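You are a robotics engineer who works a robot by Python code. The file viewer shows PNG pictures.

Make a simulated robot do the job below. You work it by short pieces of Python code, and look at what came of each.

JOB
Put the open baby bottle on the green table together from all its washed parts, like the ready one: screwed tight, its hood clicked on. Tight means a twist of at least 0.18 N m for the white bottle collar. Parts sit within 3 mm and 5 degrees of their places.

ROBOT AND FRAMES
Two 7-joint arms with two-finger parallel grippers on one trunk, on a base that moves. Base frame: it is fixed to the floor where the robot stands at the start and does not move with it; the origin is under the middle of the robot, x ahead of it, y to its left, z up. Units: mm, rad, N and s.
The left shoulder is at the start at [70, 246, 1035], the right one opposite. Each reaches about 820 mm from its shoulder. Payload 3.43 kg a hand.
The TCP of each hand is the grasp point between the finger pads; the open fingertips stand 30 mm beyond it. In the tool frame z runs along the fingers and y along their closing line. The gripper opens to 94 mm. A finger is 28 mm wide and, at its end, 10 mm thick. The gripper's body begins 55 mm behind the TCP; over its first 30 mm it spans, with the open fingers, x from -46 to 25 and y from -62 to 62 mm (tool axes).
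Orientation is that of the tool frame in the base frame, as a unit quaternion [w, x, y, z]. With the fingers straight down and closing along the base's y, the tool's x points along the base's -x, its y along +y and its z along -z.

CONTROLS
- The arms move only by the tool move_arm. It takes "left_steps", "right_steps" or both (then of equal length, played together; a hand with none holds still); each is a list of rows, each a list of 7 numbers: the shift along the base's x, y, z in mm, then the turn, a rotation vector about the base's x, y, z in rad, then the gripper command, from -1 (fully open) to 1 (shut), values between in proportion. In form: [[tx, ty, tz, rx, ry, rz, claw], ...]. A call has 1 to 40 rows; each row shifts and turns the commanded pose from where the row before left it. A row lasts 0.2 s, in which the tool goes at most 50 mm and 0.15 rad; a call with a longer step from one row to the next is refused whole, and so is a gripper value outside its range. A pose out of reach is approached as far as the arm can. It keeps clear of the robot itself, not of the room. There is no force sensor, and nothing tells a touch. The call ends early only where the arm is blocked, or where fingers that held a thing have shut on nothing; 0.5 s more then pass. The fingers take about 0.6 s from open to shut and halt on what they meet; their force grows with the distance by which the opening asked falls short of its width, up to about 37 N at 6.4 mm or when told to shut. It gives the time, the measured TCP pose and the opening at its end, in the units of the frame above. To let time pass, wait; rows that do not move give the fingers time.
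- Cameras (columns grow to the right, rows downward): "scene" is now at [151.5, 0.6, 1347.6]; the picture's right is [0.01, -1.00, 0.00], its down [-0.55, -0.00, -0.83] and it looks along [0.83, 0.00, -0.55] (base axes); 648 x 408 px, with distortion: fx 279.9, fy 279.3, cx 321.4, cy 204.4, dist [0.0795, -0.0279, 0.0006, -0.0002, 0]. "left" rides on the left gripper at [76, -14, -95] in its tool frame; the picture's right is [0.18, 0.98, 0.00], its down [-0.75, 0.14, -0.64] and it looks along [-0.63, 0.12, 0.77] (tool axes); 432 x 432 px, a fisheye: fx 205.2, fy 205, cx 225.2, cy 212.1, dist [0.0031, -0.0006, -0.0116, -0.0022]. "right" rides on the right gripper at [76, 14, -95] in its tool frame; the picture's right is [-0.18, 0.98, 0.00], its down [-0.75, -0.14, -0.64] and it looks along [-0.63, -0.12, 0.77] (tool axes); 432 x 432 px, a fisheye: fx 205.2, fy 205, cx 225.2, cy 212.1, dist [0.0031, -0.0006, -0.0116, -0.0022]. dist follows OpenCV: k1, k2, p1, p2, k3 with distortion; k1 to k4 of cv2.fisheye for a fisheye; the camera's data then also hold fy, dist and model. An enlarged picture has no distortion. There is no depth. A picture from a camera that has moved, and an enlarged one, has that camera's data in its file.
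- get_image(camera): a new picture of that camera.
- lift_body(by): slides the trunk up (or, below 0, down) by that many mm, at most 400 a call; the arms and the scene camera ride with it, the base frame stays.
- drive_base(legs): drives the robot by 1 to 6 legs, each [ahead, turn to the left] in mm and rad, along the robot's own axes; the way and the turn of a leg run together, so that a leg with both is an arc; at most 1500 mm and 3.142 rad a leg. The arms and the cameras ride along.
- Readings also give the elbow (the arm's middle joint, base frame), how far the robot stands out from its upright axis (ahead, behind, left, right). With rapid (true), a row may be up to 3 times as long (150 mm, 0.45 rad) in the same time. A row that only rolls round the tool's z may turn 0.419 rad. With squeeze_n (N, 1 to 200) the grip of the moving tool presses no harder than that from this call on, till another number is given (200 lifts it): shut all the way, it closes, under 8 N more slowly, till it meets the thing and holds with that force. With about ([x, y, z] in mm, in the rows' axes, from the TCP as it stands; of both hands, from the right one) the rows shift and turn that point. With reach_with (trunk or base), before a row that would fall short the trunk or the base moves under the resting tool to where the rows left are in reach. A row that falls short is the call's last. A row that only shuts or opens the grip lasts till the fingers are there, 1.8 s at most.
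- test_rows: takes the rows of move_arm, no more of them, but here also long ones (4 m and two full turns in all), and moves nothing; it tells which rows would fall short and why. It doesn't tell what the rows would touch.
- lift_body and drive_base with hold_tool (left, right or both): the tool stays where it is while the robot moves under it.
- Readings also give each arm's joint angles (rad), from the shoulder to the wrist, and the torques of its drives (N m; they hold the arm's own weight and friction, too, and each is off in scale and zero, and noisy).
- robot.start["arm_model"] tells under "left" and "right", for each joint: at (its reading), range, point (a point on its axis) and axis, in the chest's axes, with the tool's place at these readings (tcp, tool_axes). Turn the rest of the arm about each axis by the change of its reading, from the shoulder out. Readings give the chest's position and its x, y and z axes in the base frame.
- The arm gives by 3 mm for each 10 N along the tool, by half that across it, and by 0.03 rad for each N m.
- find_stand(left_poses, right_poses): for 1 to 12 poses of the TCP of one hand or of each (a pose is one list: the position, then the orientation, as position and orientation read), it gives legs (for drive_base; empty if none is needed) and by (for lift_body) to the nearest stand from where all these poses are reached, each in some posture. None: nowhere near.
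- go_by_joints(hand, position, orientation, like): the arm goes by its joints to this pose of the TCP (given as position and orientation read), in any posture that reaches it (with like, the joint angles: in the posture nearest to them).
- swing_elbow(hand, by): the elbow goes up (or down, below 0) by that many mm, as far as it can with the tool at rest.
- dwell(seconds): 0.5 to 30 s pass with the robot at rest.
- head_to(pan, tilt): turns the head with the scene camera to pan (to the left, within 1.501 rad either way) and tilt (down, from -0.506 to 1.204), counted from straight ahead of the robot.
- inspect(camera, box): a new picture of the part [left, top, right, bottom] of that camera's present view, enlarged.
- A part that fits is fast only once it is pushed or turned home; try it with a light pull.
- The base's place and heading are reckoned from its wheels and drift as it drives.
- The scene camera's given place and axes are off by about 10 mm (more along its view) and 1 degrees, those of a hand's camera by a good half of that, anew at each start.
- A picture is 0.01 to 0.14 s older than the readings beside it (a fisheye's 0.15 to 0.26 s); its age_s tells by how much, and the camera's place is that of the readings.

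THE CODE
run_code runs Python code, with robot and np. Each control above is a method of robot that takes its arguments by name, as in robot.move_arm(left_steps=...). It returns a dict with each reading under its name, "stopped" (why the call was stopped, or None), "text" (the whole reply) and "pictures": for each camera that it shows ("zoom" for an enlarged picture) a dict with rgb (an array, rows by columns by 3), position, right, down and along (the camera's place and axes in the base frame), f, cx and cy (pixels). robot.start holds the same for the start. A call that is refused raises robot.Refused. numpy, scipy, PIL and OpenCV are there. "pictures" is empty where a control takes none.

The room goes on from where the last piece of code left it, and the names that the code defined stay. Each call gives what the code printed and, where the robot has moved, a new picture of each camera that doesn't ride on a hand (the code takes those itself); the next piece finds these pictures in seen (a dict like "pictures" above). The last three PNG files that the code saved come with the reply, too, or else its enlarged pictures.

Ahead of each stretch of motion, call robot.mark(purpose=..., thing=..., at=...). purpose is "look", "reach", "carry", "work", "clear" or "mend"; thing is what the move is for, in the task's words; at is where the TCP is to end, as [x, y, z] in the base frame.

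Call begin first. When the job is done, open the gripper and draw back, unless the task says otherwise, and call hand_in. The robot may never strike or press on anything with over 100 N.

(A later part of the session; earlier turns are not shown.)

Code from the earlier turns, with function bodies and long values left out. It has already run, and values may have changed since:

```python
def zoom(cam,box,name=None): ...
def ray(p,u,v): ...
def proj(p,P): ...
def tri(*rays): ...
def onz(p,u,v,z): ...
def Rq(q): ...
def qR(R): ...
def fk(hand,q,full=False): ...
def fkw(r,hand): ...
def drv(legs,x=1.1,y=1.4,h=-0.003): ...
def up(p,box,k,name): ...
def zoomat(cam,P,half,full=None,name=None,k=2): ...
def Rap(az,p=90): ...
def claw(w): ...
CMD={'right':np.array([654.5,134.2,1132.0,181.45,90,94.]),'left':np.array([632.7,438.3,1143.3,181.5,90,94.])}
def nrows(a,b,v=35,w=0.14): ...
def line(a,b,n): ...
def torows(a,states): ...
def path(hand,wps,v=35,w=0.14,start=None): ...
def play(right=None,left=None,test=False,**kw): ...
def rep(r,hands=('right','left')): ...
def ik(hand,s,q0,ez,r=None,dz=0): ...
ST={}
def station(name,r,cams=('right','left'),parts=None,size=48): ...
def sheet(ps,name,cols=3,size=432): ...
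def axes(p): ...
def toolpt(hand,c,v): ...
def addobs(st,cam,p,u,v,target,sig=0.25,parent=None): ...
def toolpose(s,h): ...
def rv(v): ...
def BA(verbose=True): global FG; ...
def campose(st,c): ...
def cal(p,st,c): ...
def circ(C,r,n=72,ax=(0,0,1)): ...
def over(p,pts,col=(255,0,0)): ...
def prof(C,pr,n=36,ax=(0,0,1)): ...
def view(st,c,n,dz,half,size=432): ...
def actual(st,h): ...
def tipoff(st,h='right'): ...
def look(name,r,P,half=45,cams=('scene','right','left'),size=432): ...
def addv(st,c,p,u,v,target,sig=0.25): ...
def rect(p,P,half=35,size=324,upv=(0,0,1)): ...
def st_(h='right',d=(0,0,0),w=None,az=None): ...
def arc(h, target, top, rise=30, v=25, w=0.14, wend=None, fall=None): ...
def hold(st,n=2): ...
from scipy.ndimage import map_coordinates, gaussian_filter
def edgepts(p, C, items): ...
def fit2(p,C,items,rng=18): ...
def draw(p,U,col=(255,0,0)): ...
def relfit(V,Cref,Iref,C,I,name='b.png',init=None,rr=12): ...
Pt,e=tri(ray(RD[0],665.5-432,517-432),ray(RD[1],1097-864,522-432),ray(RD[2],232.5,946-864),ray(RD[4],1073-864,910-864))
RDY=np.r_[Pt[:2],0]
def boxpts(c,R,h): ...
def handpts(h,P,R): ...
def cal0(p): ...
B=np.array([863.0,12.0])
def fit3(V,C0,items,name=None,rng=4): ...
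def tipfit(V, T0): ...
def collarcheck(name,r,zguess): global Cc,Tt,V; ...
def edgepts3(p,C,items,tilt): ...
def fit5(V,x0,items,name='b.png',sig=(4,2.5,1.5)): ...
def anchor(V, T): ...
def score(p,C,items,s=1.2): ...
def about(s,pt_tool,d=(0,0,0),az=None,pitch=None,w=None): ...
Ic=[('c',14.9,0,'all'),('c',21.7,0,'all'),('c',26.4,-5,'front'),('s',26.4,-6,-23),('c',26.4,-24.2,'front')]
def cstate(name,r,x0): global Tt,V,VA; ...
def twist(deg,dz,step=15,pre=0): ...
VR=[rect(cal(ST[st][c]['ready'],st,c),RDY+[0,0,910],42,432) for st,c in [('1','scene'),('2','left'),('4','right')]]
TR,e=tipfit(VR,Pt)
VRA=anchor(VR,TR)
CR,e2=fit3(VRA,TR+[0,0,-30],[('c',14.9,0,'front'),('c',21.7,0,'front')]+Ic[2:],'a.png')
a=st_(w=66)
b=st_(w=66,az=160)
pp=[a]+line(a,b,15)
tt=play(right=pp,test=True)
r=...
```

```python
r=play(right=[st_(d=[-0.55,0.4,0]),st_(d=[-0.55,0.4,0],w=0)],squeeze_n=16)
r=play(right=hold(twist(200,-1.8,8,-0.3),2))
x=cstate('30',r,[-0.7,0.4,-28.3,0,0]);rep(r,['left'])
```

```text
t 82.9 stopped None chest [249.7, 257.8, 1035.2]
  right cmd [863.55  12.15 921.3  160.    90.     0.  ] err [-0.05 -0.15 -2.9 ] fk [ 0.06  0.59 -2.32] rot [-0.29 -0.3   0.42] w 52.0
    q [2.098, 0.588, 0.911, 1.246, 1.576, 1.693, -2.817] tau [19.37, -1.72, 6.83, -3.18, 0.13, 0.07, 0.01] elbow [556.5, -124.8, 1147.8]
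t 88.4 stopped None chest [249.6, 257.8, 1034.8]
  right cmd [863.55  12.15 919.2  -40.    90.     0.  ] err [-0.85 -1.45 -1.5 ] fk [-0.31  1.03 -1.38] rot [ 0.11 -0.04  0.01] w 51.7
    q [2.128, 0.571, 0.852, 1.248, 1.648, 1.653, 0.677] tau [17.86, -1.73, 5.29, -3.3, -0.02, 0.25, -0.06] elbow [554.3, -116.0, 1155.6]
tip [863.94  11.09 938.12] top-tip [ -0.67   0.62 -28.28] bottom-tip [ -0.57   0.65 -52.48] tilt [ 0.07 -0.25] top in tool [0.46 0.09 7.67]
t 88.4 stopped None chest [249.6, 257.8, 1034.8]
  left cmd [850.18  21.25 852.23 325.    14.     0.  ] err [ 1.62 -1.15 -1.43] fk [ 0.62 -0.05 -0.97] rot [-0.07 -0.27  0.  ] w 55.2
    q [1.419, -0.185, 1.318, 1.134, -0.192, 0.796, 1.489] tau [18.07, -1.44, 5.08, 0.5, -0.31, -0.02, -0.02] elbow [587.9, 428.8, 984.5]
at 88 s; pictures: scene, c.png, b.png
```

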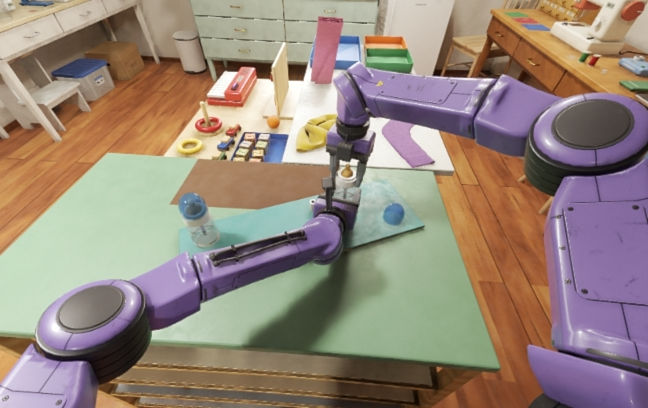

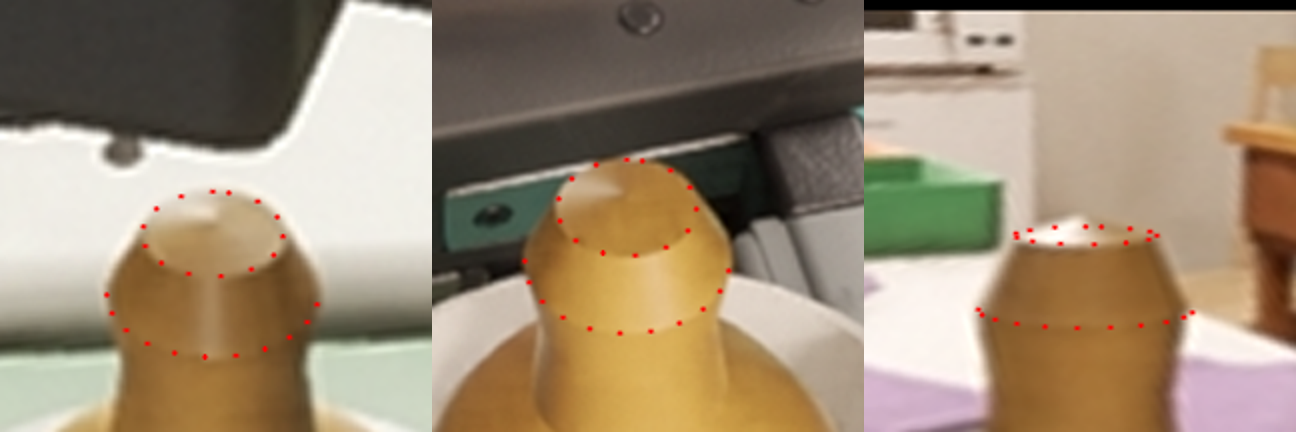

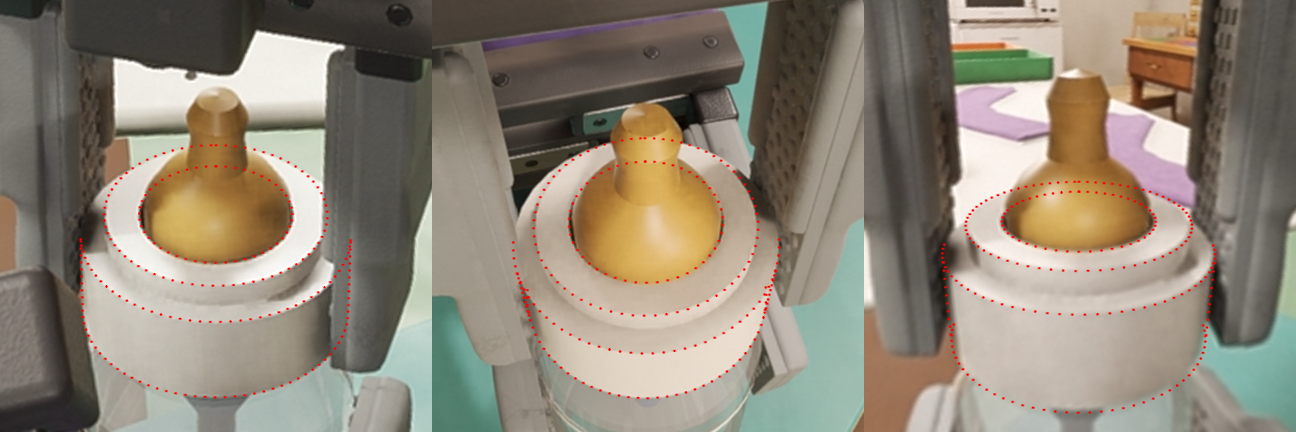

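```python
r=play(right=hold(twist(88,-0.8,8),1))
if r['right_joint torques'][6]<0.15 and r['stopped'] is None:
    r=play(right=hold(twist(40,-0.35,8),2))
x=cstate('31',r,[-0.7,0.4,-29.3,0,0]);rep(r,['left'])
```

```text
t 91.1 stopped None chest [249.4, 257.9, 1034.8]
  right cmd [ 863.55   12.15  918.4  -128.     90.      0.  ] err [ 0.15 -0.65 -2.8 ] fk [-0.21  0.58 -2.31] rot [ 0.05 -0.1   0.21] w 51.7
    q [2.133, 0.562, 0.834, 1.246, 1.662, 1.644, 2.21] tau [18.15, -1.06, 5.91, -3.75, -0.23, -0.26, 0.06] elbow [557.1, -115.0, 1154.3]
t 92.7 stopped None chest [249.5, 257.8, 1034.8]
  right cmd [ 863.55   12.15  918.05 -168.     90.      0.  ] err [ 0.05 -0.55 -2.75] fk [ 0.27  0.67 -1.14] rot [-0.22 -0.14  0.17] w 51.7
    q [2.138, 0.557, 0.826, 1.244, 1.67, 1.641, 2.909] tau [17.83, -1.64, 5.66, -3.53, 0.14, 0.13, -0.04] elbow [556.8, -115.9, 1155.6]
tip [864.85  11.22 937.68] top-tip [ -0.85   0.52 -29.48] bottom-tip [ -0.76   0.52 -53.68] tilt [ 0.01 -0.21] top in tool [ 0.07 -0.09  8.32]
t 92.7 stopped None chest [249.5, 257.8, 1034.8]
  left cmd [850.18  21.25 852.23 325.    14.     0.  ] err [ 1.62 -1.15 -1.43] fk [ 1.56  0.91 -0.44] rot [-0.09 -0.09  0.09] w 55.2
    q [1.419, -0.183, 1.319, 1.134, -0.194, 0.796, 1.491] tau [18.36, -2.04, 4.88, 0.37, -0.23, 0.06, 0.0] elbow [587.9, 428.8, 984.5]
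at 93 s; pictures: scene, c.png, b.png
```

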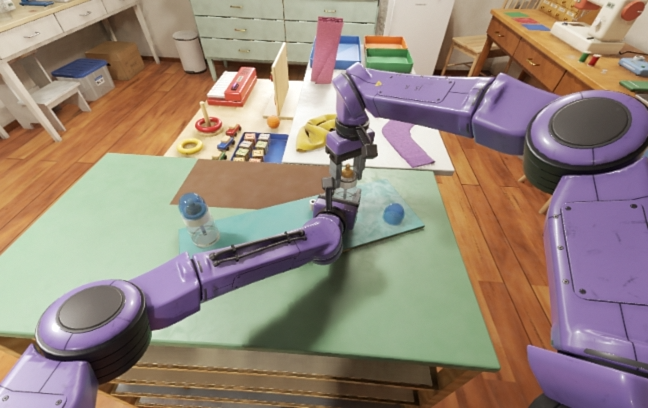

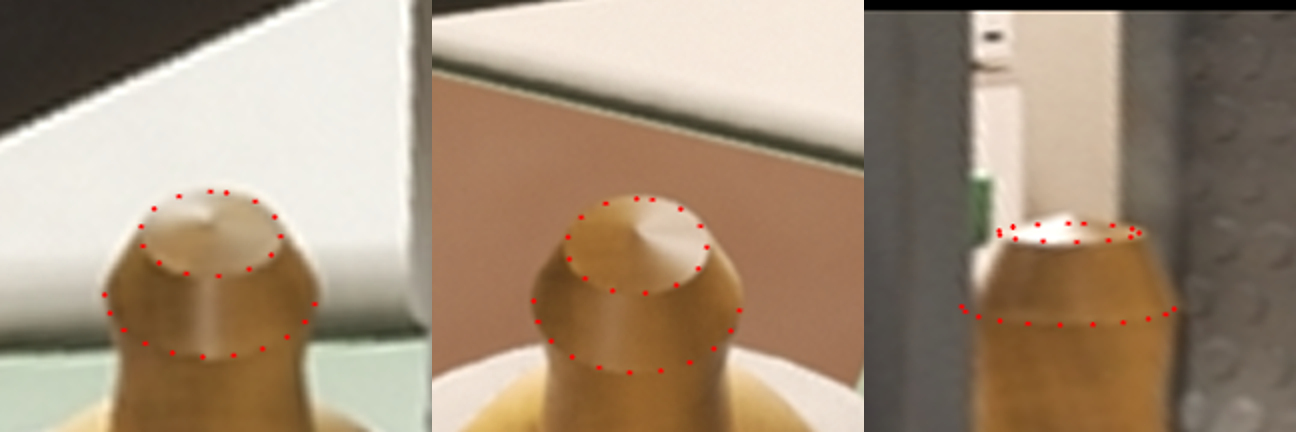

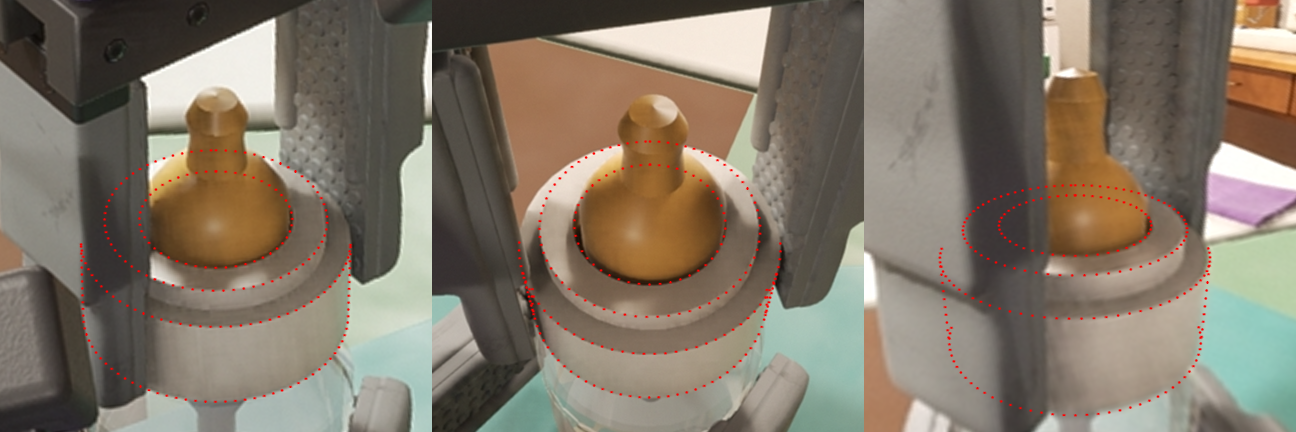

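```python
a=st_(w=66);b=st_(w=66,az=30)
c=st_(d=[0,0,0.8],w=66,az=30);d_=c.copy();d_[5]=0
r=play(right=[a]+line(a,b,9)+[c,c.copy(),d_],squeeze_n=16)
r=play(right=hold(twist(40,-0.4,8),1))
for i in range(6):
    if r['right_joint torques'][6]>0.12 or r['stopped']: break
    r=play(right=twist(14,-0.12,7))
x=cstate('32',r,[-0.7,0.4,-30,0,0]);rep(r,['left'])
```

```text
t 96.6 stopped None chest [249.7, 257.8, 1034.8]
  right cmd [863.55  12.15 918.85  30.    90.     0.  ] err [ 0.55  0.65 -3.35] fk [ 0.39  1.48 -2.42] rot [-0.36  0.02  0.38] w 52.1
    q [2.103, 0.579, 0.892, 1.243, 1.599, 1.679, -0.548] tau [19.66, -1.33, 6.53, -3.41, 0.1, 0.06, -0.01] elbow [559.7, -120.5, 1149.0]
t 98.1 stopped None chest [249.6, 257.8, 1035.5]
  right cmd [863.55  12.15 918.45 -10.    90.     0.  ] err [ 0.55  0.15 -3.25] fk [ 0.38  0.06 -3.07] rot [-0.21  0.25  0.24] w 52.1
    q [2.112, 0.572, 0.867, 1.241, 1.625, 1.665, 0.15] tau [17.94, -1.64, 5.75, -3.19, 0.2, 0.11, 0.03] elbow [558.1, -119.3, 1148.7]
t 98.9 stopped None chest [249.5, 257.8, 1035.5]
  right cmd [863.55  12.15 918.33 -24.    90.     0.  ] err [ 0.45  0.15 -3.23] fk [ 0.62  0.05 -2.89] rot [-0.22  0.05  0.35] w 52.1
    q [2.112, 0.572, 0.867, 1.241, 1.625, 1.663, 0.391] tau [17.5, -2.54, 6.28, -2.89, 0.35, 0.2, 0.06] elbow [558.1, -119.3, 1148.7]
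t 99.7 stopped None chest [249.5, 257.8, 1035.5]
  right cmd [863.55  12.15 918.21 -38.    90.     0.  ] err [ 0.55  0.25 -2.11] fk [ 0.04  0.84 -2.58] rot [-0.11  0.04  0.3 ] w 52.1
    q [2.114, 0.572, 0.866, 1.244, 1.627, 1.662, 0.639] tau [17.54, -1.67, 6.01, -2.93, 0.29, 0.21, 0.03] elbow [556.5, -119.4, 1153.4]
t 100.5 stopped None chest [249.4, 257.8, 1035.5]
  right cmd [863.55  12.15 918.09 -52.    90.     0.  ] err [ 0.15  0.55 -2.09] fk [-0.05  1.14 -2.16] rot [-0.1   0.05  0.82] w 52.2
    q [2.115, 0.572, 0.866, 1.246, 1.627, 1.66, 0.876] tau [17.72, -2.15, 6.12, -2.99, 0.62, 0.15, 0.28] elbow [556.5, -119.4, 1153.4]
tip [863.3   11.99 937.99] top-tip [ -0.45   0.5  -29.99] bottom-tip [ -0.29   0.54 -54.19] tilt [ 0.09 -0.39] top in tool [-0.72  0.03  7.75]
t 100.5 stopped None chest [249.4, 257.8, 1035.5]
  left cmd [850.18  21.25 852.23 325.    14.     0.  ] err [-0.08 -0.75 -1.03] fk [ 0.21  0.32 -1.78] rot [-0.14 -0.05 -0.41] w 55.2
    q [1.415, -0.18, 1.319, 1.136, -0.195, 0.784, 1.494] tau [18.96, -2.03, 5.05, 0.48, -0.08, -0.14, -0.1] elbow [591.1, 429.0, 985.4]
at 100 s; pictures: scene, c.png, b.png
```

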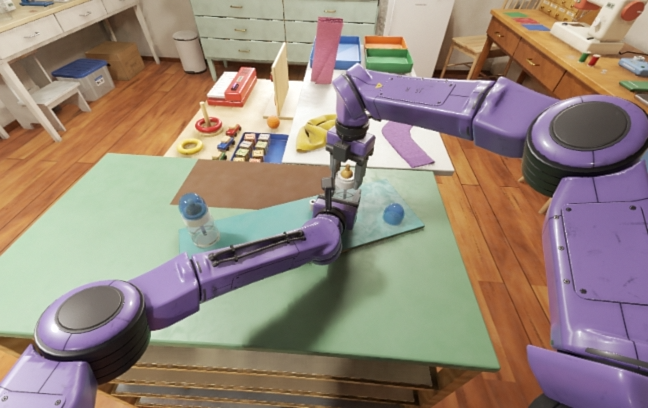

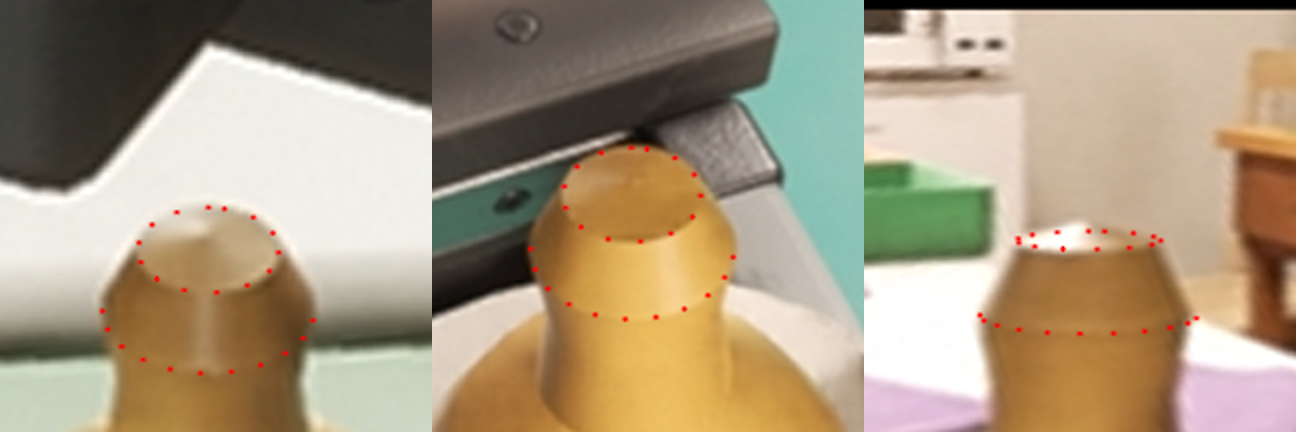

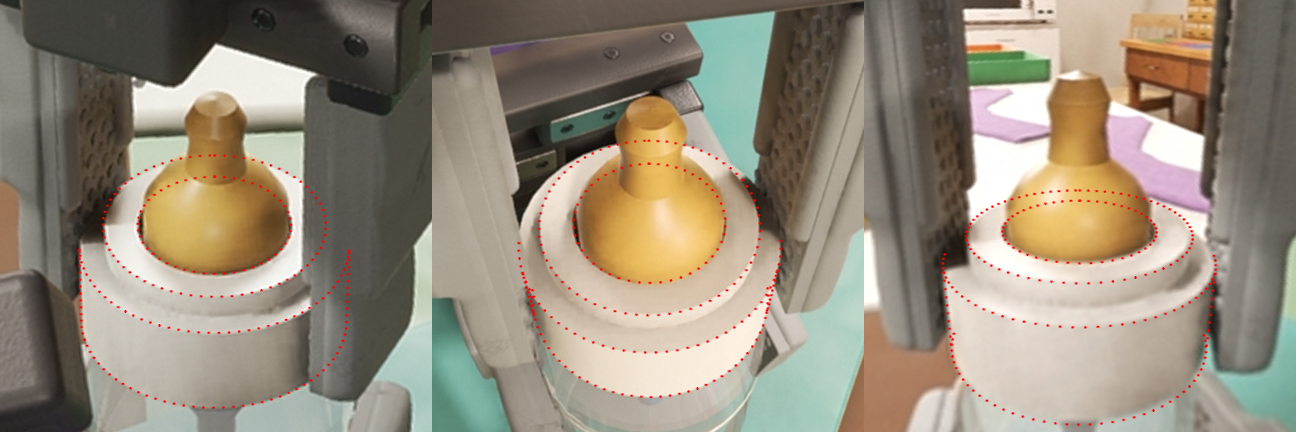

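```python
r=play(right=hold(twist(3,0,3),1));rep(r,['left'])
r=robot.dwell(seconds=0.5);rep(r)
Ih=[('c',24.7,0,'front'),('s',24.7,1,20),('c',21.8,0,'all')]
VH=[rect(cal(ST[st][c]['hood'],st,c),[779.5,-86.5,825],40,432) for st,c in [('1','scene'),('2','right'),('4','right'),('4','left')]]
HB,e=fit3(VH,[779.5,-86.5,809.5],Ih,'a.png');print(HB,e)
hz=zoomat('scene',HB+[0,0,20],54);sheet([over(rect(cal(hz,'32','scene'),HB+[0,0,15],45,432),prof(HB,[(24.7,0),(24.7,22),(19,36),(12,41.5)]))],'b.png',1)
```

```text
t 101.0 stopped None chest [249.5, 257.9, 1035.4]
  right cmd [863.55  12.15 918.09 -55.    90.     0.  ] err [ 0.05  0.55 -2.09] fk [-0.06  0.76 -2.34] rot [-0.15 -0.05  1.  ] w 52.2
    q [2.115, 0.574, 0.866, 1.246, 1.628, 1.66, 0.925] tau [18.92, -1.87, 6.25, -4.5, 0.01, -0.05, 0.28] elbow [557.0, -121.5, 1154.2]
t 101.0 stopped None chest [249.5, 257.9, 1035.4]
  left cmd [850.18  21.25 852.23 325.    14.     0.  ] err [ 0.02 -0.85 -0.93] fk [ 0.36  0.5  -1.66] rot [-0.12 -0.23 -0.51] w 55.2
    q [1.417, -0.18, 1.319, 1.136, -0.188, 0.782, 1.489] tau [18.82, -2.48, 4.96, 0.03, -0.08, 0.03, -0.08] elbow [588.5, 433.3, 987.6]
t 101.5 stopped None chest [249.5, 257.8, 1035.5]
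  right cmd [863.55  12.15 918.09 -55.    90.     0.  ] err [ 0.15  0.45 -2.09] fk [-0.51  0.81 -2.78] rot [-0.1   0.05  0.74] w 52.1
    q [2.115, 0.572, 0.864, 1.246, 1.628, 1.662, 0.927] tau [19.37, -1.74, 6.74, -4.44, -0.14, -0.27, 0.23] elbow [559.8, -121.8, 1151.7]
  left cmd [850.18  21.25 852.23 325.    14.     0.  ] err [ 0.12 -0.95 -0.93] fk [-0.06 -0.41 -0.5 ] rot [-0.14 -0.05 -0.41] w 55.2
    q [1.419, -0.182, 1.319, 1.136, -0.187, 0.784, 1.489] tau [18.64, -2.25, 4.84, -0.04, -0.17, 0.12, -0.09] elbow [588.5, 433.3, 987.6]
[779.88 -86.83 808.87] [0.15 0.27 0.07 0.15]
at 102 s; pictures: scene, a.png, b.png
```

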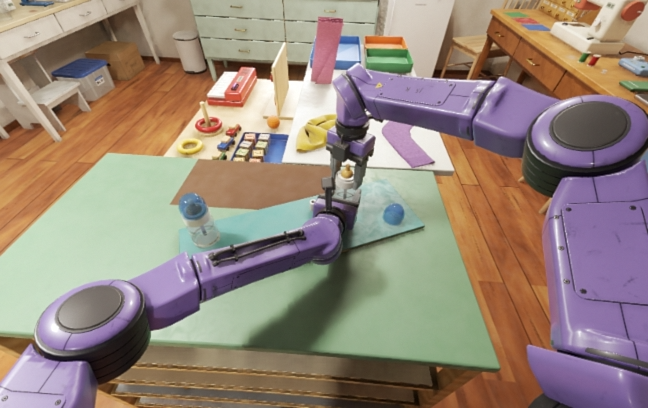

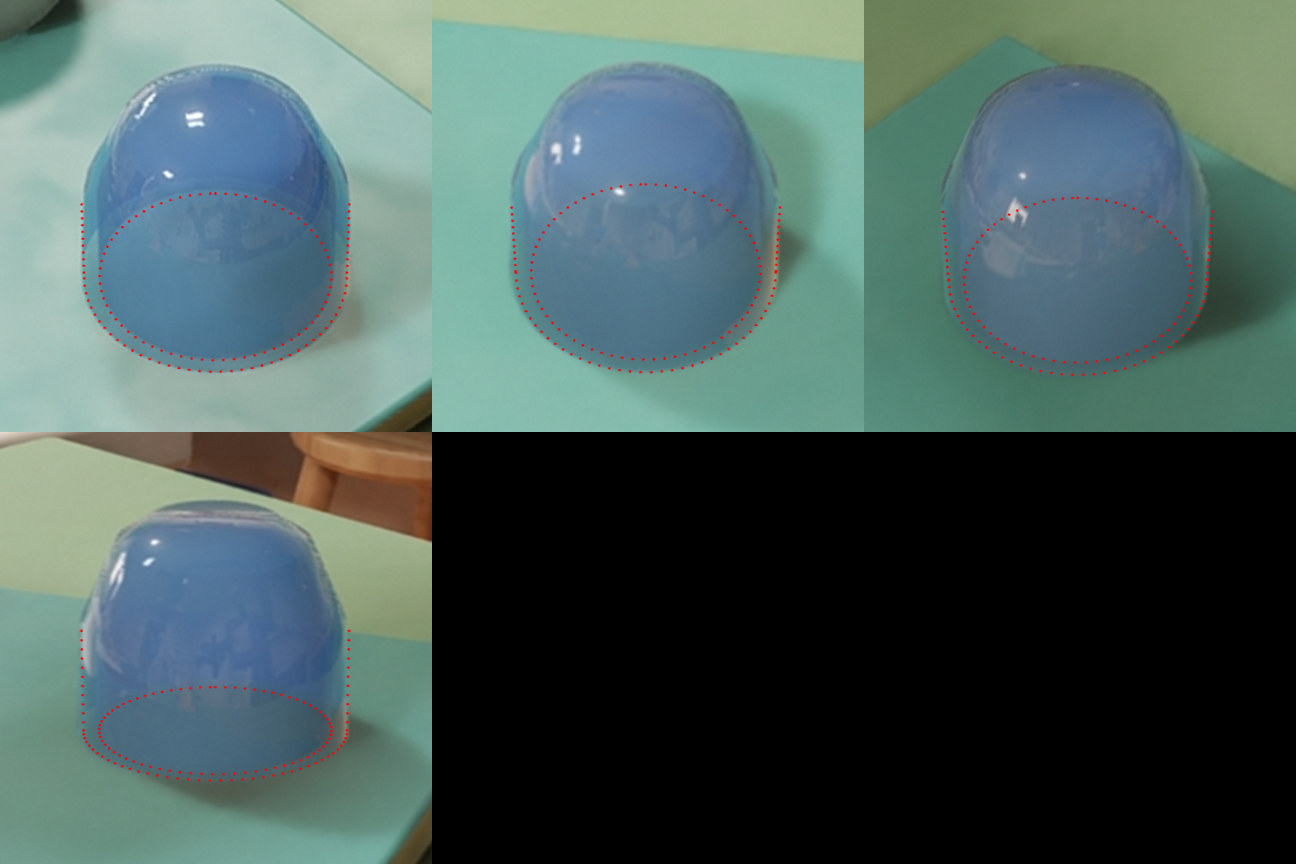

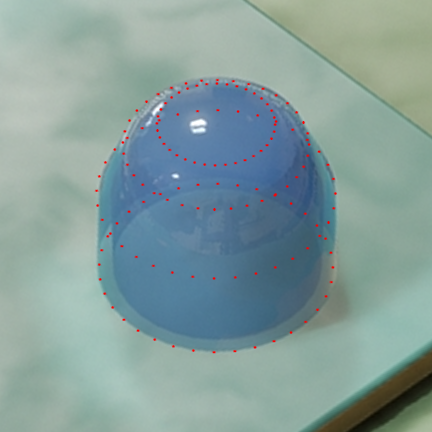

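```python
V33=look('33',r,np.r_[B,910],42)
def enh(p):
    g=p['rgb'].astype(float).mean(2);h=gaussian_filter(g,1.2)-gaussian_filter(g,7)
    return dict(rgb=np.repeat(np.clip(128+h*22,0,255).astype(np.uint8)[...,None],3,2))
ps=[]
for c in('right','left'):
    for k in('32','33'):
        ps.append(enh(rect(cal(ST[k][c]['z'],'32',c),np.r_[863,12,903],36,640)))
sheet(ps,'a.png',2,640)
```

```text
at 102 s; pictures: a.png
```

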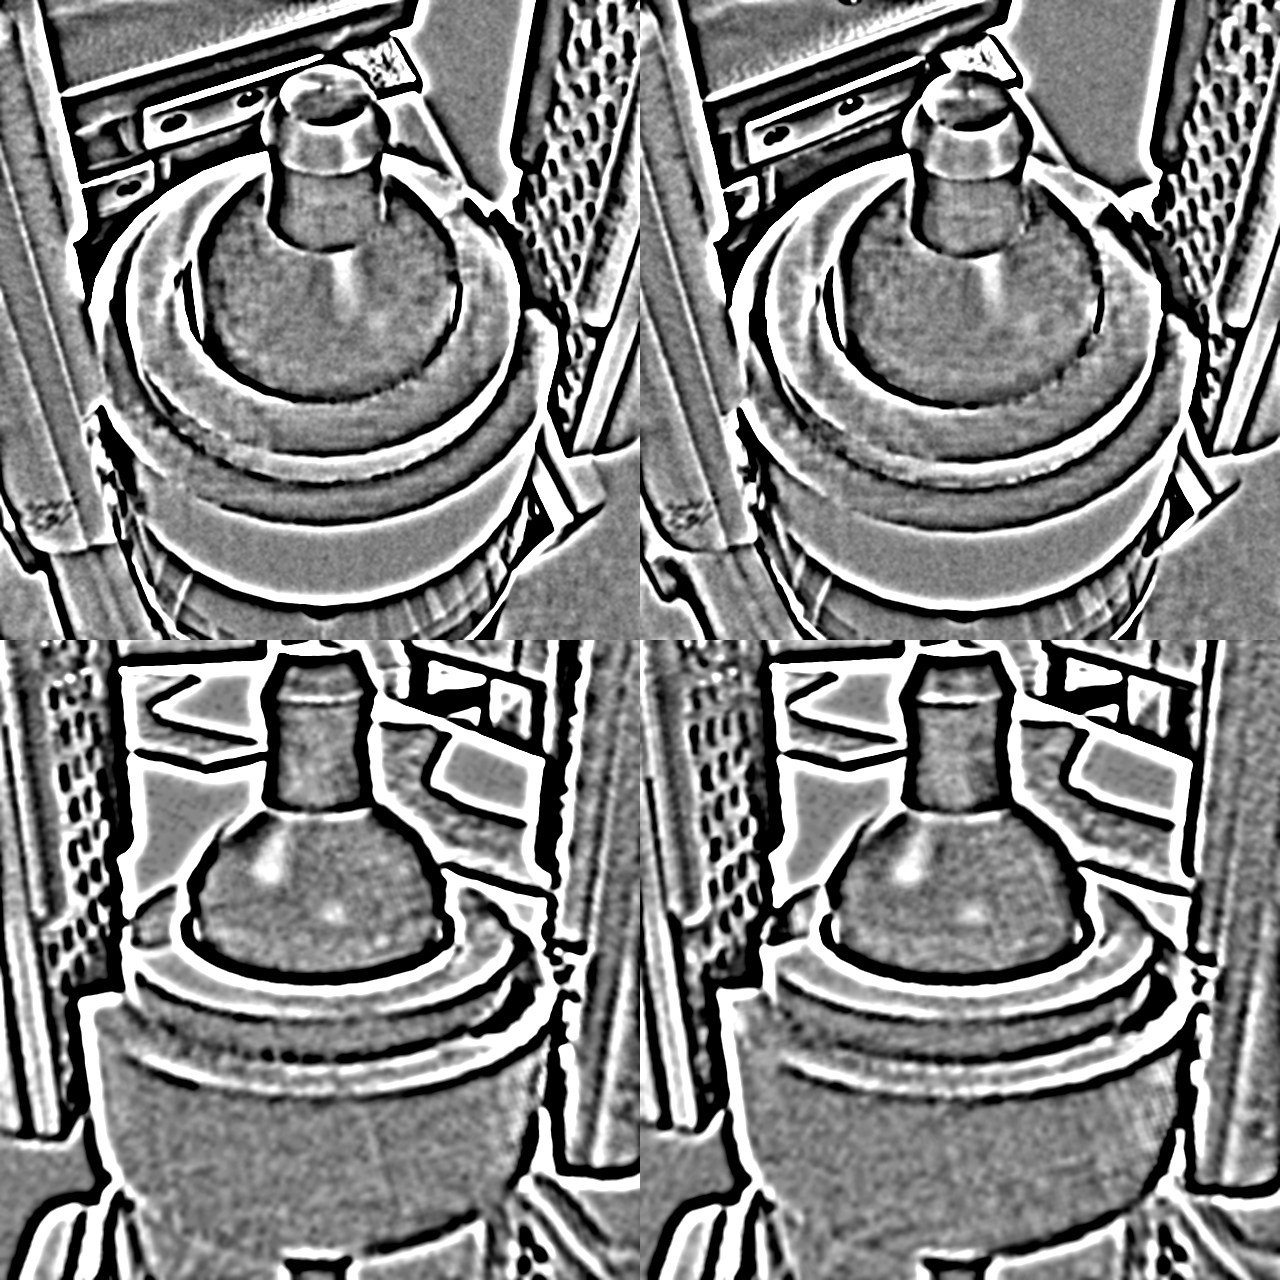

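```python
r=play(right=hold([st_()]+twist(5,0,2.5),1),squeeze_n=25);rep(r,['left'])
x=cstate('34',r,[-0.5,0.4,-30,0,0])
```

```text
t 102.5 stopped None chest [249.4, 257.7, 1035.5]
  right cmd [863.55  12.15 918.09 -60.    90.     0.  ] err [ 0.25  0.35 -2.19] fk [-0.14  0.46 -2.75] rot [-0.31 -0.08  0.92] w 51.8
    q [2.115, 0.572, 0.864, 1.246, 1.627, 1.66, 1.016] tau [18.5, -2.92, 6.46, -3.11, 0.43, 0.02, 0.35] elbow [559.1, -119.1, 1151.8]
t 102.5 stopped None chest [249.4, 257.7, 1035.5]
  left cmd [850.18  21.25 852.23 325.    14.     0.  ] err [ 0.12 -0.75 -1.03] fk [ 0.89  0.7  -1.24] rot [-0.16 -0.05 -0.57] w 55.2
    q [1.415, -0.178, 1.321, 1.136, -0.194, 0.78, 1.494] tau [18.09, -1.95, 5.38, 0.88, -0.3, 0.07, -0.04] elbow [591.0, 431.7, 986.2]
tip [863.67  11.73 937.96] top-tip [ -0.64   0.67 -29.97] bottom-tip [ -0.56   0.69 -54.17] tilt [ 0.05 -0.18] top in tool [-0.34  0.25  7.13]
at 103 s; pictures: scene, c.png, b.png
```

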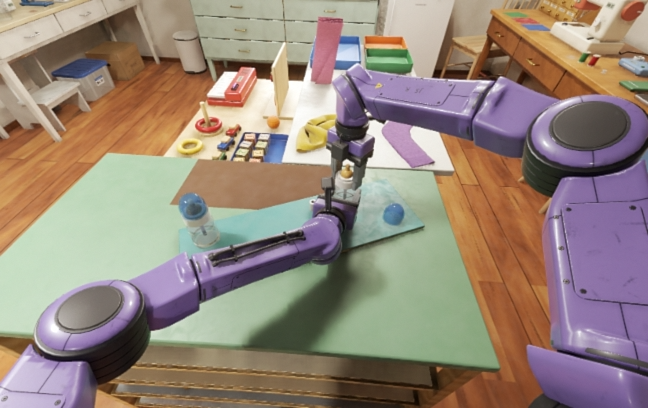

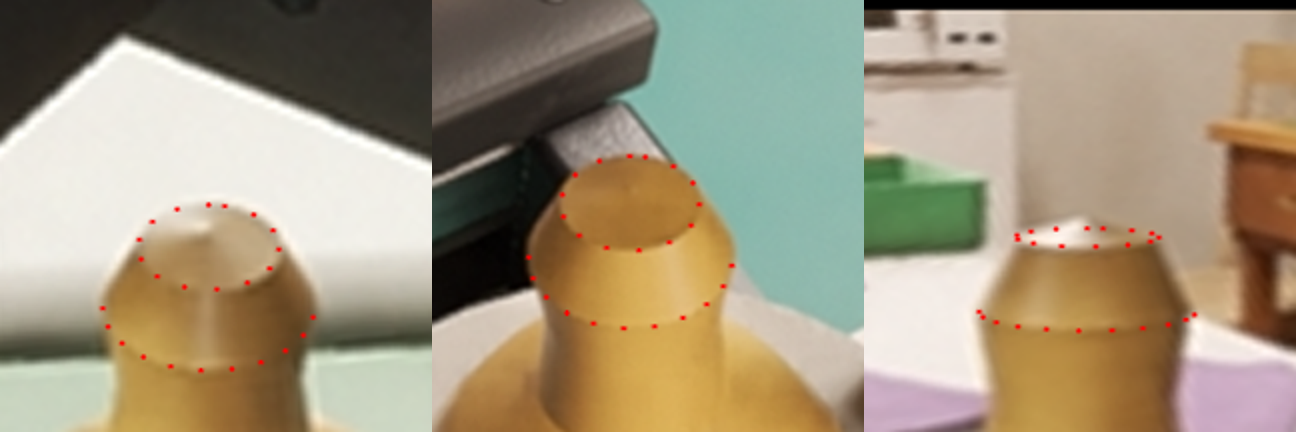

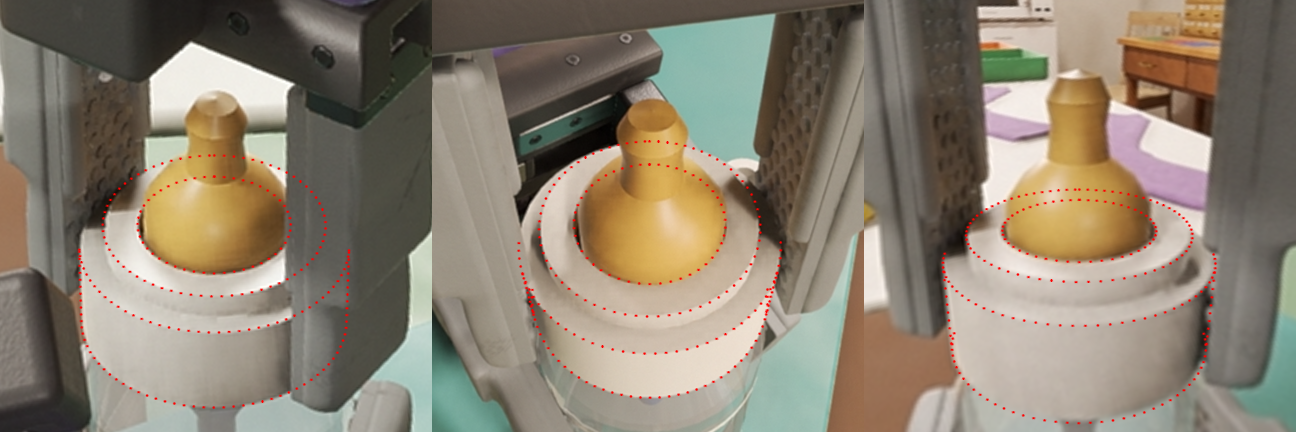

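```python
robot.mark(purpose='clear',thing='white bottle collar',at=(CMD['right'][:3]).tolist())
r=play(right=[st_(w=66)])
T=np.array([779.6,-86.8,848.0])
pp=arc('right',[*T,-40,90,66],990,rise=55,v=26,fall=110)
tt=play(right=pp,test=True);print(tt)
if tt.startswith('every'):
    robot.mark(purpose='reach',thing='hood',at=T.tolist())
    r=play(right=hold(pp,3))
    V=look('35',r,HB+[0,0,18],45,cams=('scene','right'))
    Hc,e=fit3(V,HB,Ih,'a.png');P,R=actual('35','right');print(Hc,e,R.T@(Hc-P));rep(r,['left'])
    W=look('35',r,np.r_[B,895],60,cams=('scene','left'),size=600);sheet(W,'b.png',2,600)
```

```text
t 103.2 stopped None chest [249.6, 257.8, 1035.5]
  right cmd [863.55  12.15 918.09 -60.    90.    66.  ] err [-0.25 -0.45 -3.49] fk [-0.16  1.09 -3.26] rot [-0.31 -0.08  0.41] w 65.8
    q [2.115, 0.572, 0.864, 1.248, 1.627, 1.658, 1.026] tau [19.59, -1.07, 6.67, -3.78, -0.09, -0.05, -0.03] elbow [558.5, -119.8, 1151.1]
every row is in reach
t 107.0 stopped None chest [249.6, 257.7, 1035.2]
  right cmd [779.6 -86.8 848.  -40.   90.   66. ] err [-0.8 -1.7 -3.9] fk [ 0.22  0.56 -3.51] rot [-0.18  0.19  0.23] w 65.8
    q [2.251, 0.979, 0.677, 1.665, 1.482, 1.496, 0.752] tau [14.46, -6.05, 7.7, -2.88, 0.07, -0.08, -0.1] elbow [486.4, -214.5, 1129.6]
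[781.12 -88.32 807.26] [0.25 0.25] [ 1.54 -0.59 36.9 ]
t 107.0 stopped None chest [249.6, 257.7, 1035.2]
  left cmd [850.18  21.25 852.23 325.    14.     0.  ] err [ 0.22 -1.05 -0.93] fk [ 0.59 -0.02 -0.88] rot [-0.09 -0.09  0.09] w 55.2
    q [1.419, -0.185, 1.318, 1.134, -0.19, 0.796, 1.489] tau [18.53, -1.43, 4.83, 0.23, -0.17, 0.01, -0.05] elbow [590.9, 430.0, 984.0]
at 107 s; pictures: scene, a.png, b.png
```

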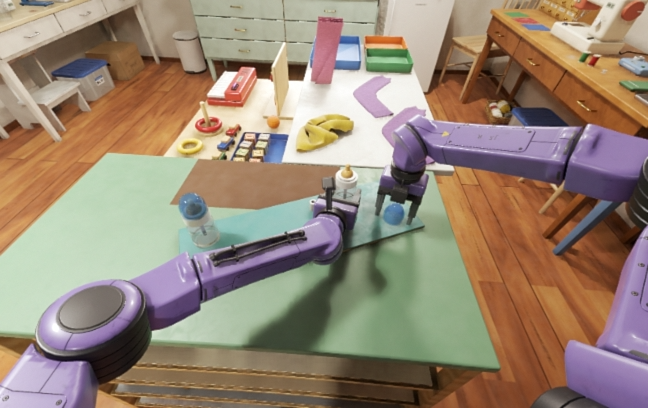

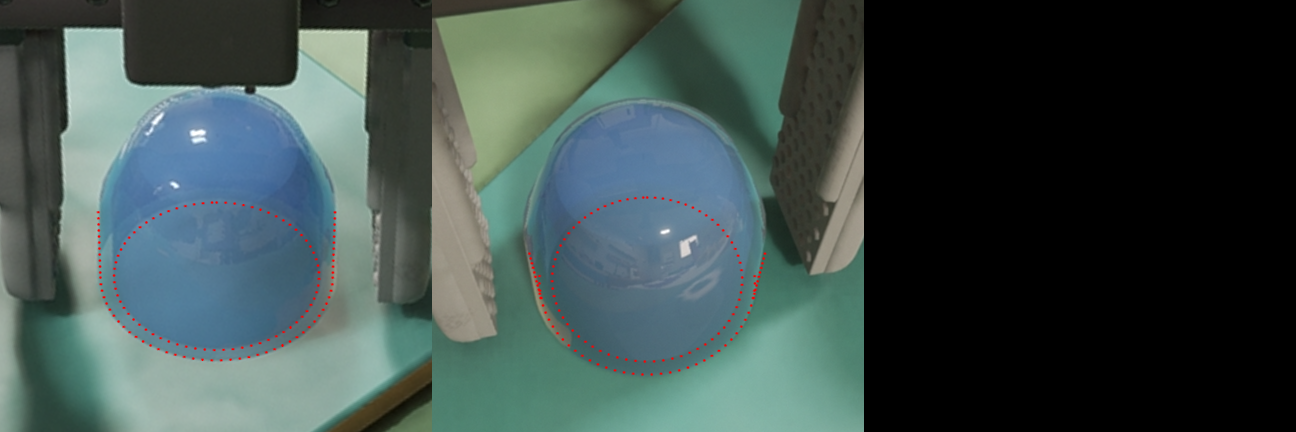

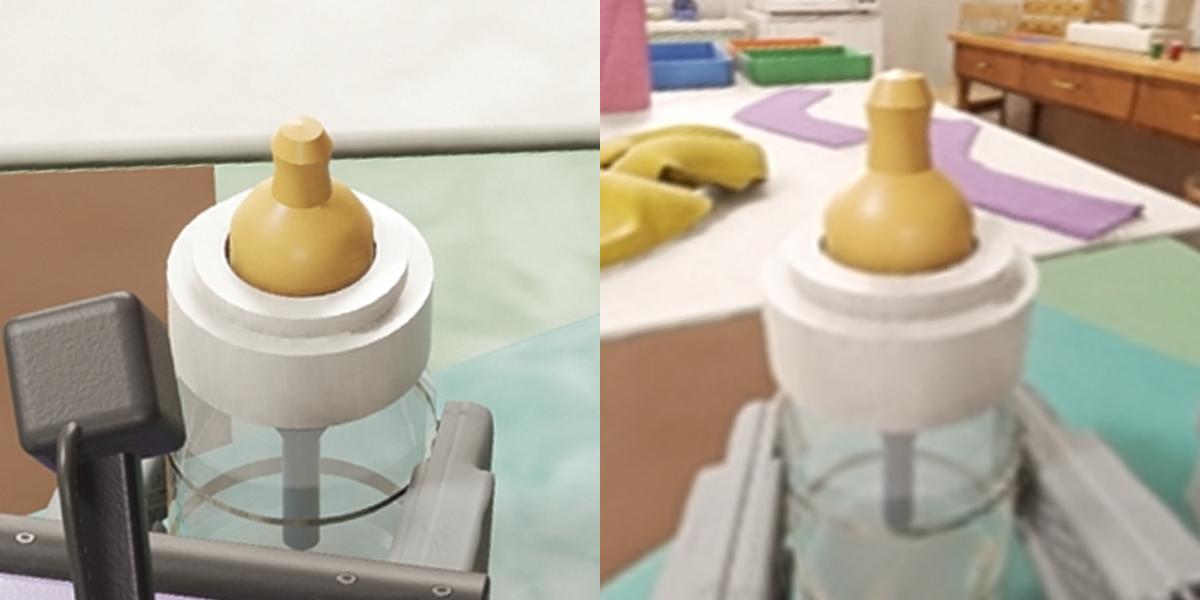

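```python
r=play(right=[st_(d=[1.4,-0.8,0]),st_(d=[1.4,-0.8,0],w=0)],squeeze_n=12)
if 45<r['right_gripper_width']<52:
    tgt=np.array([863.6,12.1,951.5,-40,90,0]);pp=arc('right',tgt,998,rise=125,v=26,fall=34)
    robot.mark(purpose='carry',thing='hood',at=[863.6,12.1,942])
    r=play(right=hold(pp,4),squeeze_n=30)
    V=look('36',r,np.r_[B,915],42)
    sheet(V+[over(p,prof([863.2,12.2,912.5],[(24.7,0),(24.7,22)])+prof([863.2,12.2,908],[(21.7,0),(26.4,-5)])) for p in V],'a.png')
```

```text
t 108.7 stopped None chest [249.6, 257.7, 1035.2]
  right cmd [781.  -87.6 848.  -40.   90.    0. ] err [ 0.3  0.  -2.9] fk [ 0.71  0.33 -2.95] rot [-0.18  0.19  0.23] w 50.1
    q [2.248, 0.976, 0.679, 1.656, 1.485, 1.496, 0.747] tau [14.25, -5.73, 7.74, -2.73, 0.07, -0.03, -0.06] elbow [485.0, -214.6, 1127.2]
t 113.1 stopped None chest [249.7, 257.8, 1035.2]
  right cmd [863.6  12.1 951.5 -40.   90.    0. ] err [ 1.5  2.4 -4.2] fk [ 1.58  2.85 -4.63] rot [-0.18  0.19  0.23] w 49.7
    q [2.164, 0.541, 0.853, 1.201, 1.644, 1.733, 0.621] tau [18.36, -2.47, 6.0, -4.48, -0.03, 0.03, -0.04] elbow [555.5, -111.3, 1163.5]
at 113 s; pictures: scene, a.png
```

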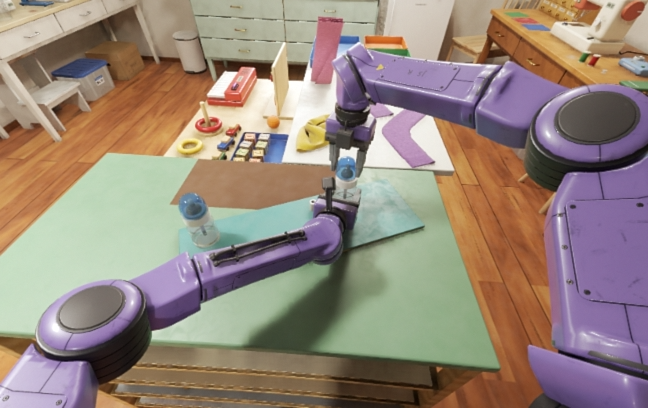

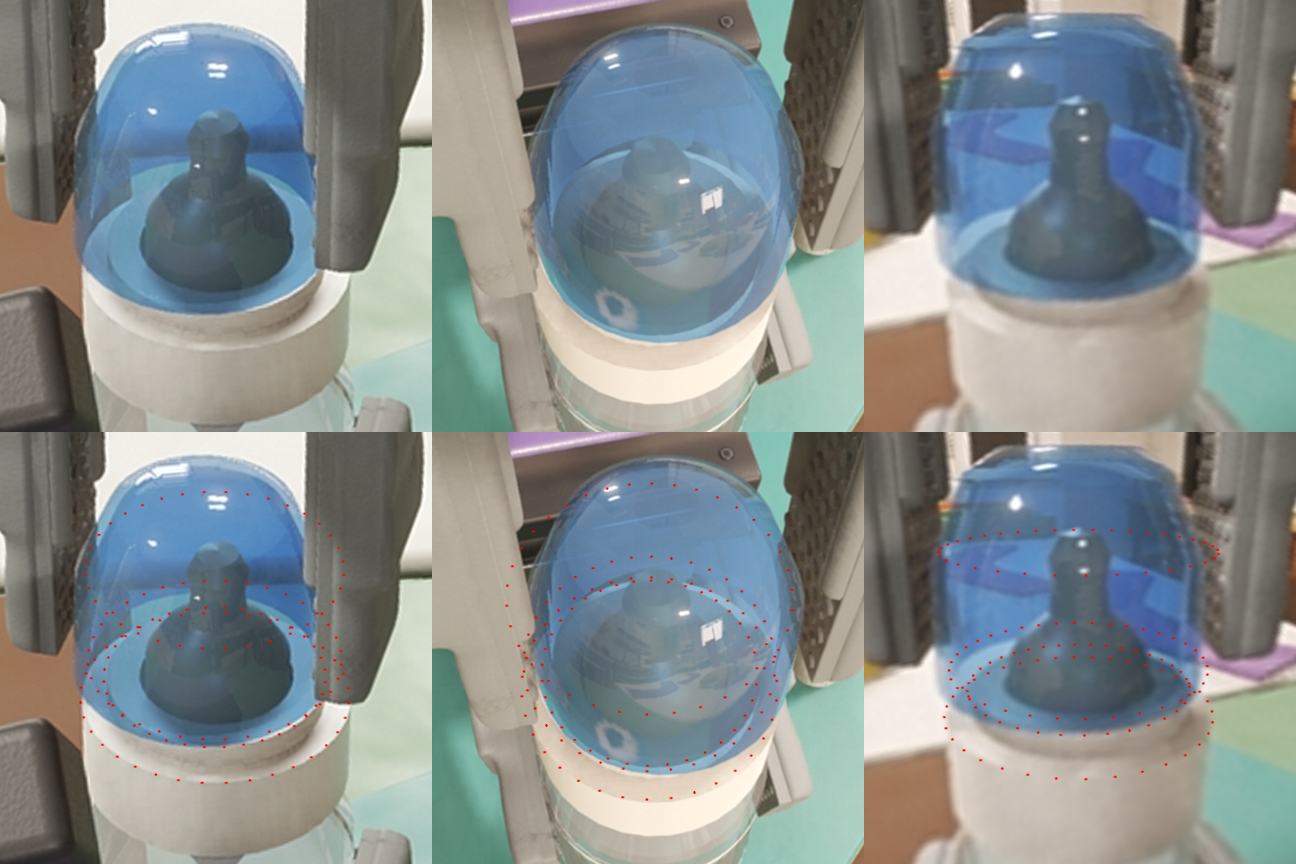

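```python
V=look('36',r,np.r_[B,907],38);sheet(V,'a.png')
Icr=[('c',26.4,-5,'front'),('s',26.4,-6,-23),('c',26.4,-24.2,'front')]
Ih2=[('c',25.0,0,'front'),('s',25.0,1,20)]
CC=np.array([863.2,12.2,908.])
e=relfit(V,CC,Icr,CC+[1.5,2.3,3.2],Ih2,rr=9)
e=relfit(V,CC,Icr,CC+e,Ih2,rr=9)
```

```text
ref [ 2.  -0.8] part [2.2 2.6]
  ref [5.4 3.2] part [0.8 3.6]
  ref [ 1.8 -2. ] part [7.8 5.6]
part-ref [0.69 2.17 2.4 ] res [0.62 0.1  0.54]
  ref [ 2.  -0.8] part [-0.4 -3.6]
  ref [5.4 3.2] part [5.2 4.4]
  ref [ 1.8 -2. ] part [ 3.8 -1.2]
part-ref [0.87 2.06 2.43] res [0.56 0.12 0.45]
at 113 s; pictures: a.png, b.png
```

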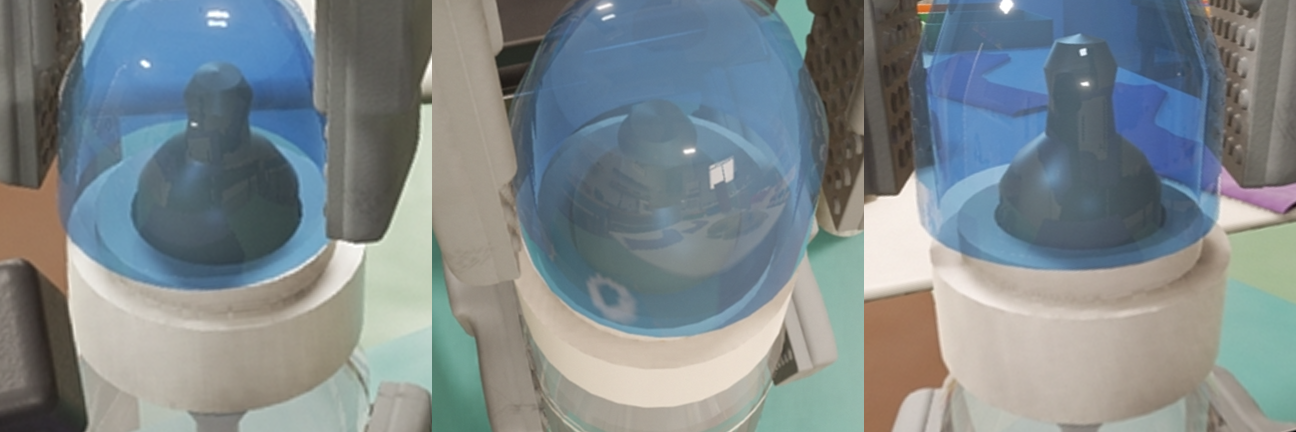

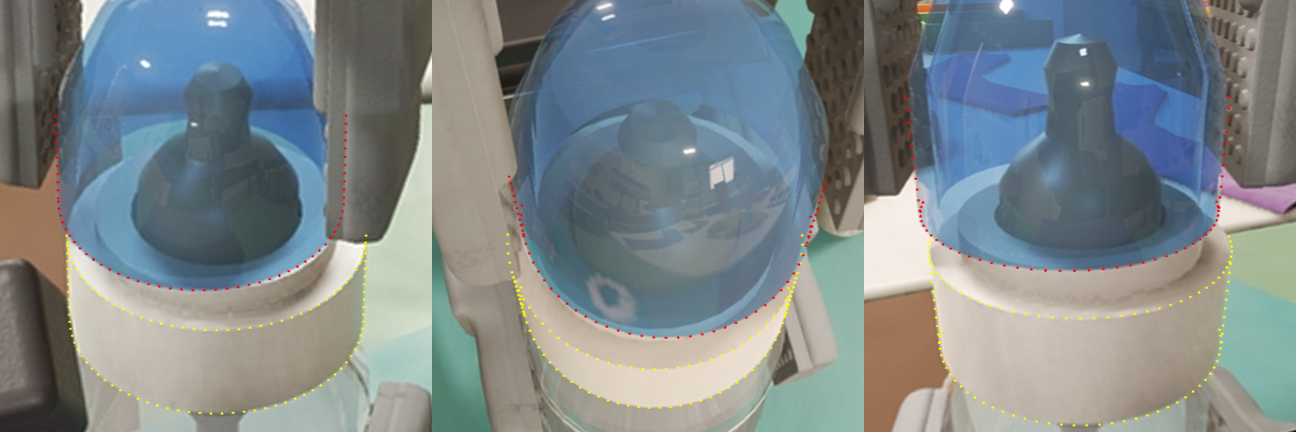

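```python
r=play(right=hold([st_(d=[-0.9,-2.1,-0.8])],4))
V=look('37',r,np.r_[B,907],38);sheet(V,'a.png')
Ih2=[('c',25.0,0,'front'),('s',24.8,1,14)]
e=relfit(V,CC,Icr,CC+[0,0,1.6],Ih2,rr=9)
e=relfit(V,CC,Icr,CC+e,Ih2,rr=9)
```

```text
t 114.7 stopped None chest [249.7, 257.8, 1035.2]
  right cmd [862.7  10.  950.7 -40.   90.    0. ] err [ 1.6  1.7 -6.3] fk [ 1.19  2.1  -3.98] rot [-0.18  0.19  0.23] w 49.7
    q [2.168, 0.552, 0.852, 1.211, 1.642, 1.73, 0.623] tau [18.39, -1.27, 6.39, -4.07, 0.04, 0.02, -0.05] elbow [548.7, -115.2, 1161.9]
  ref [ 2.2 -0.8] part [ 3.8 -1.8]
  ref [-2.6  9.8] part [-1.  7.]
  ref [ 1.8 -2. ] part [-1.2  2. ]
part-ref [-0.08  0.35  1.5 ] res [0.69 0.3  0.58]
  ref [ 2.2 -0.8] part [ 5.4 -3.2]
  ref [-2.6  9.8] part [-2.2  8.6]
  ref [ 1.8 -2. ] part [0.2 0.2]
part-ref [-0.05  0.3   1.54] res [0.63 0.27 0.54]
at 115 s; pictures: scene, a.png, b.png
```

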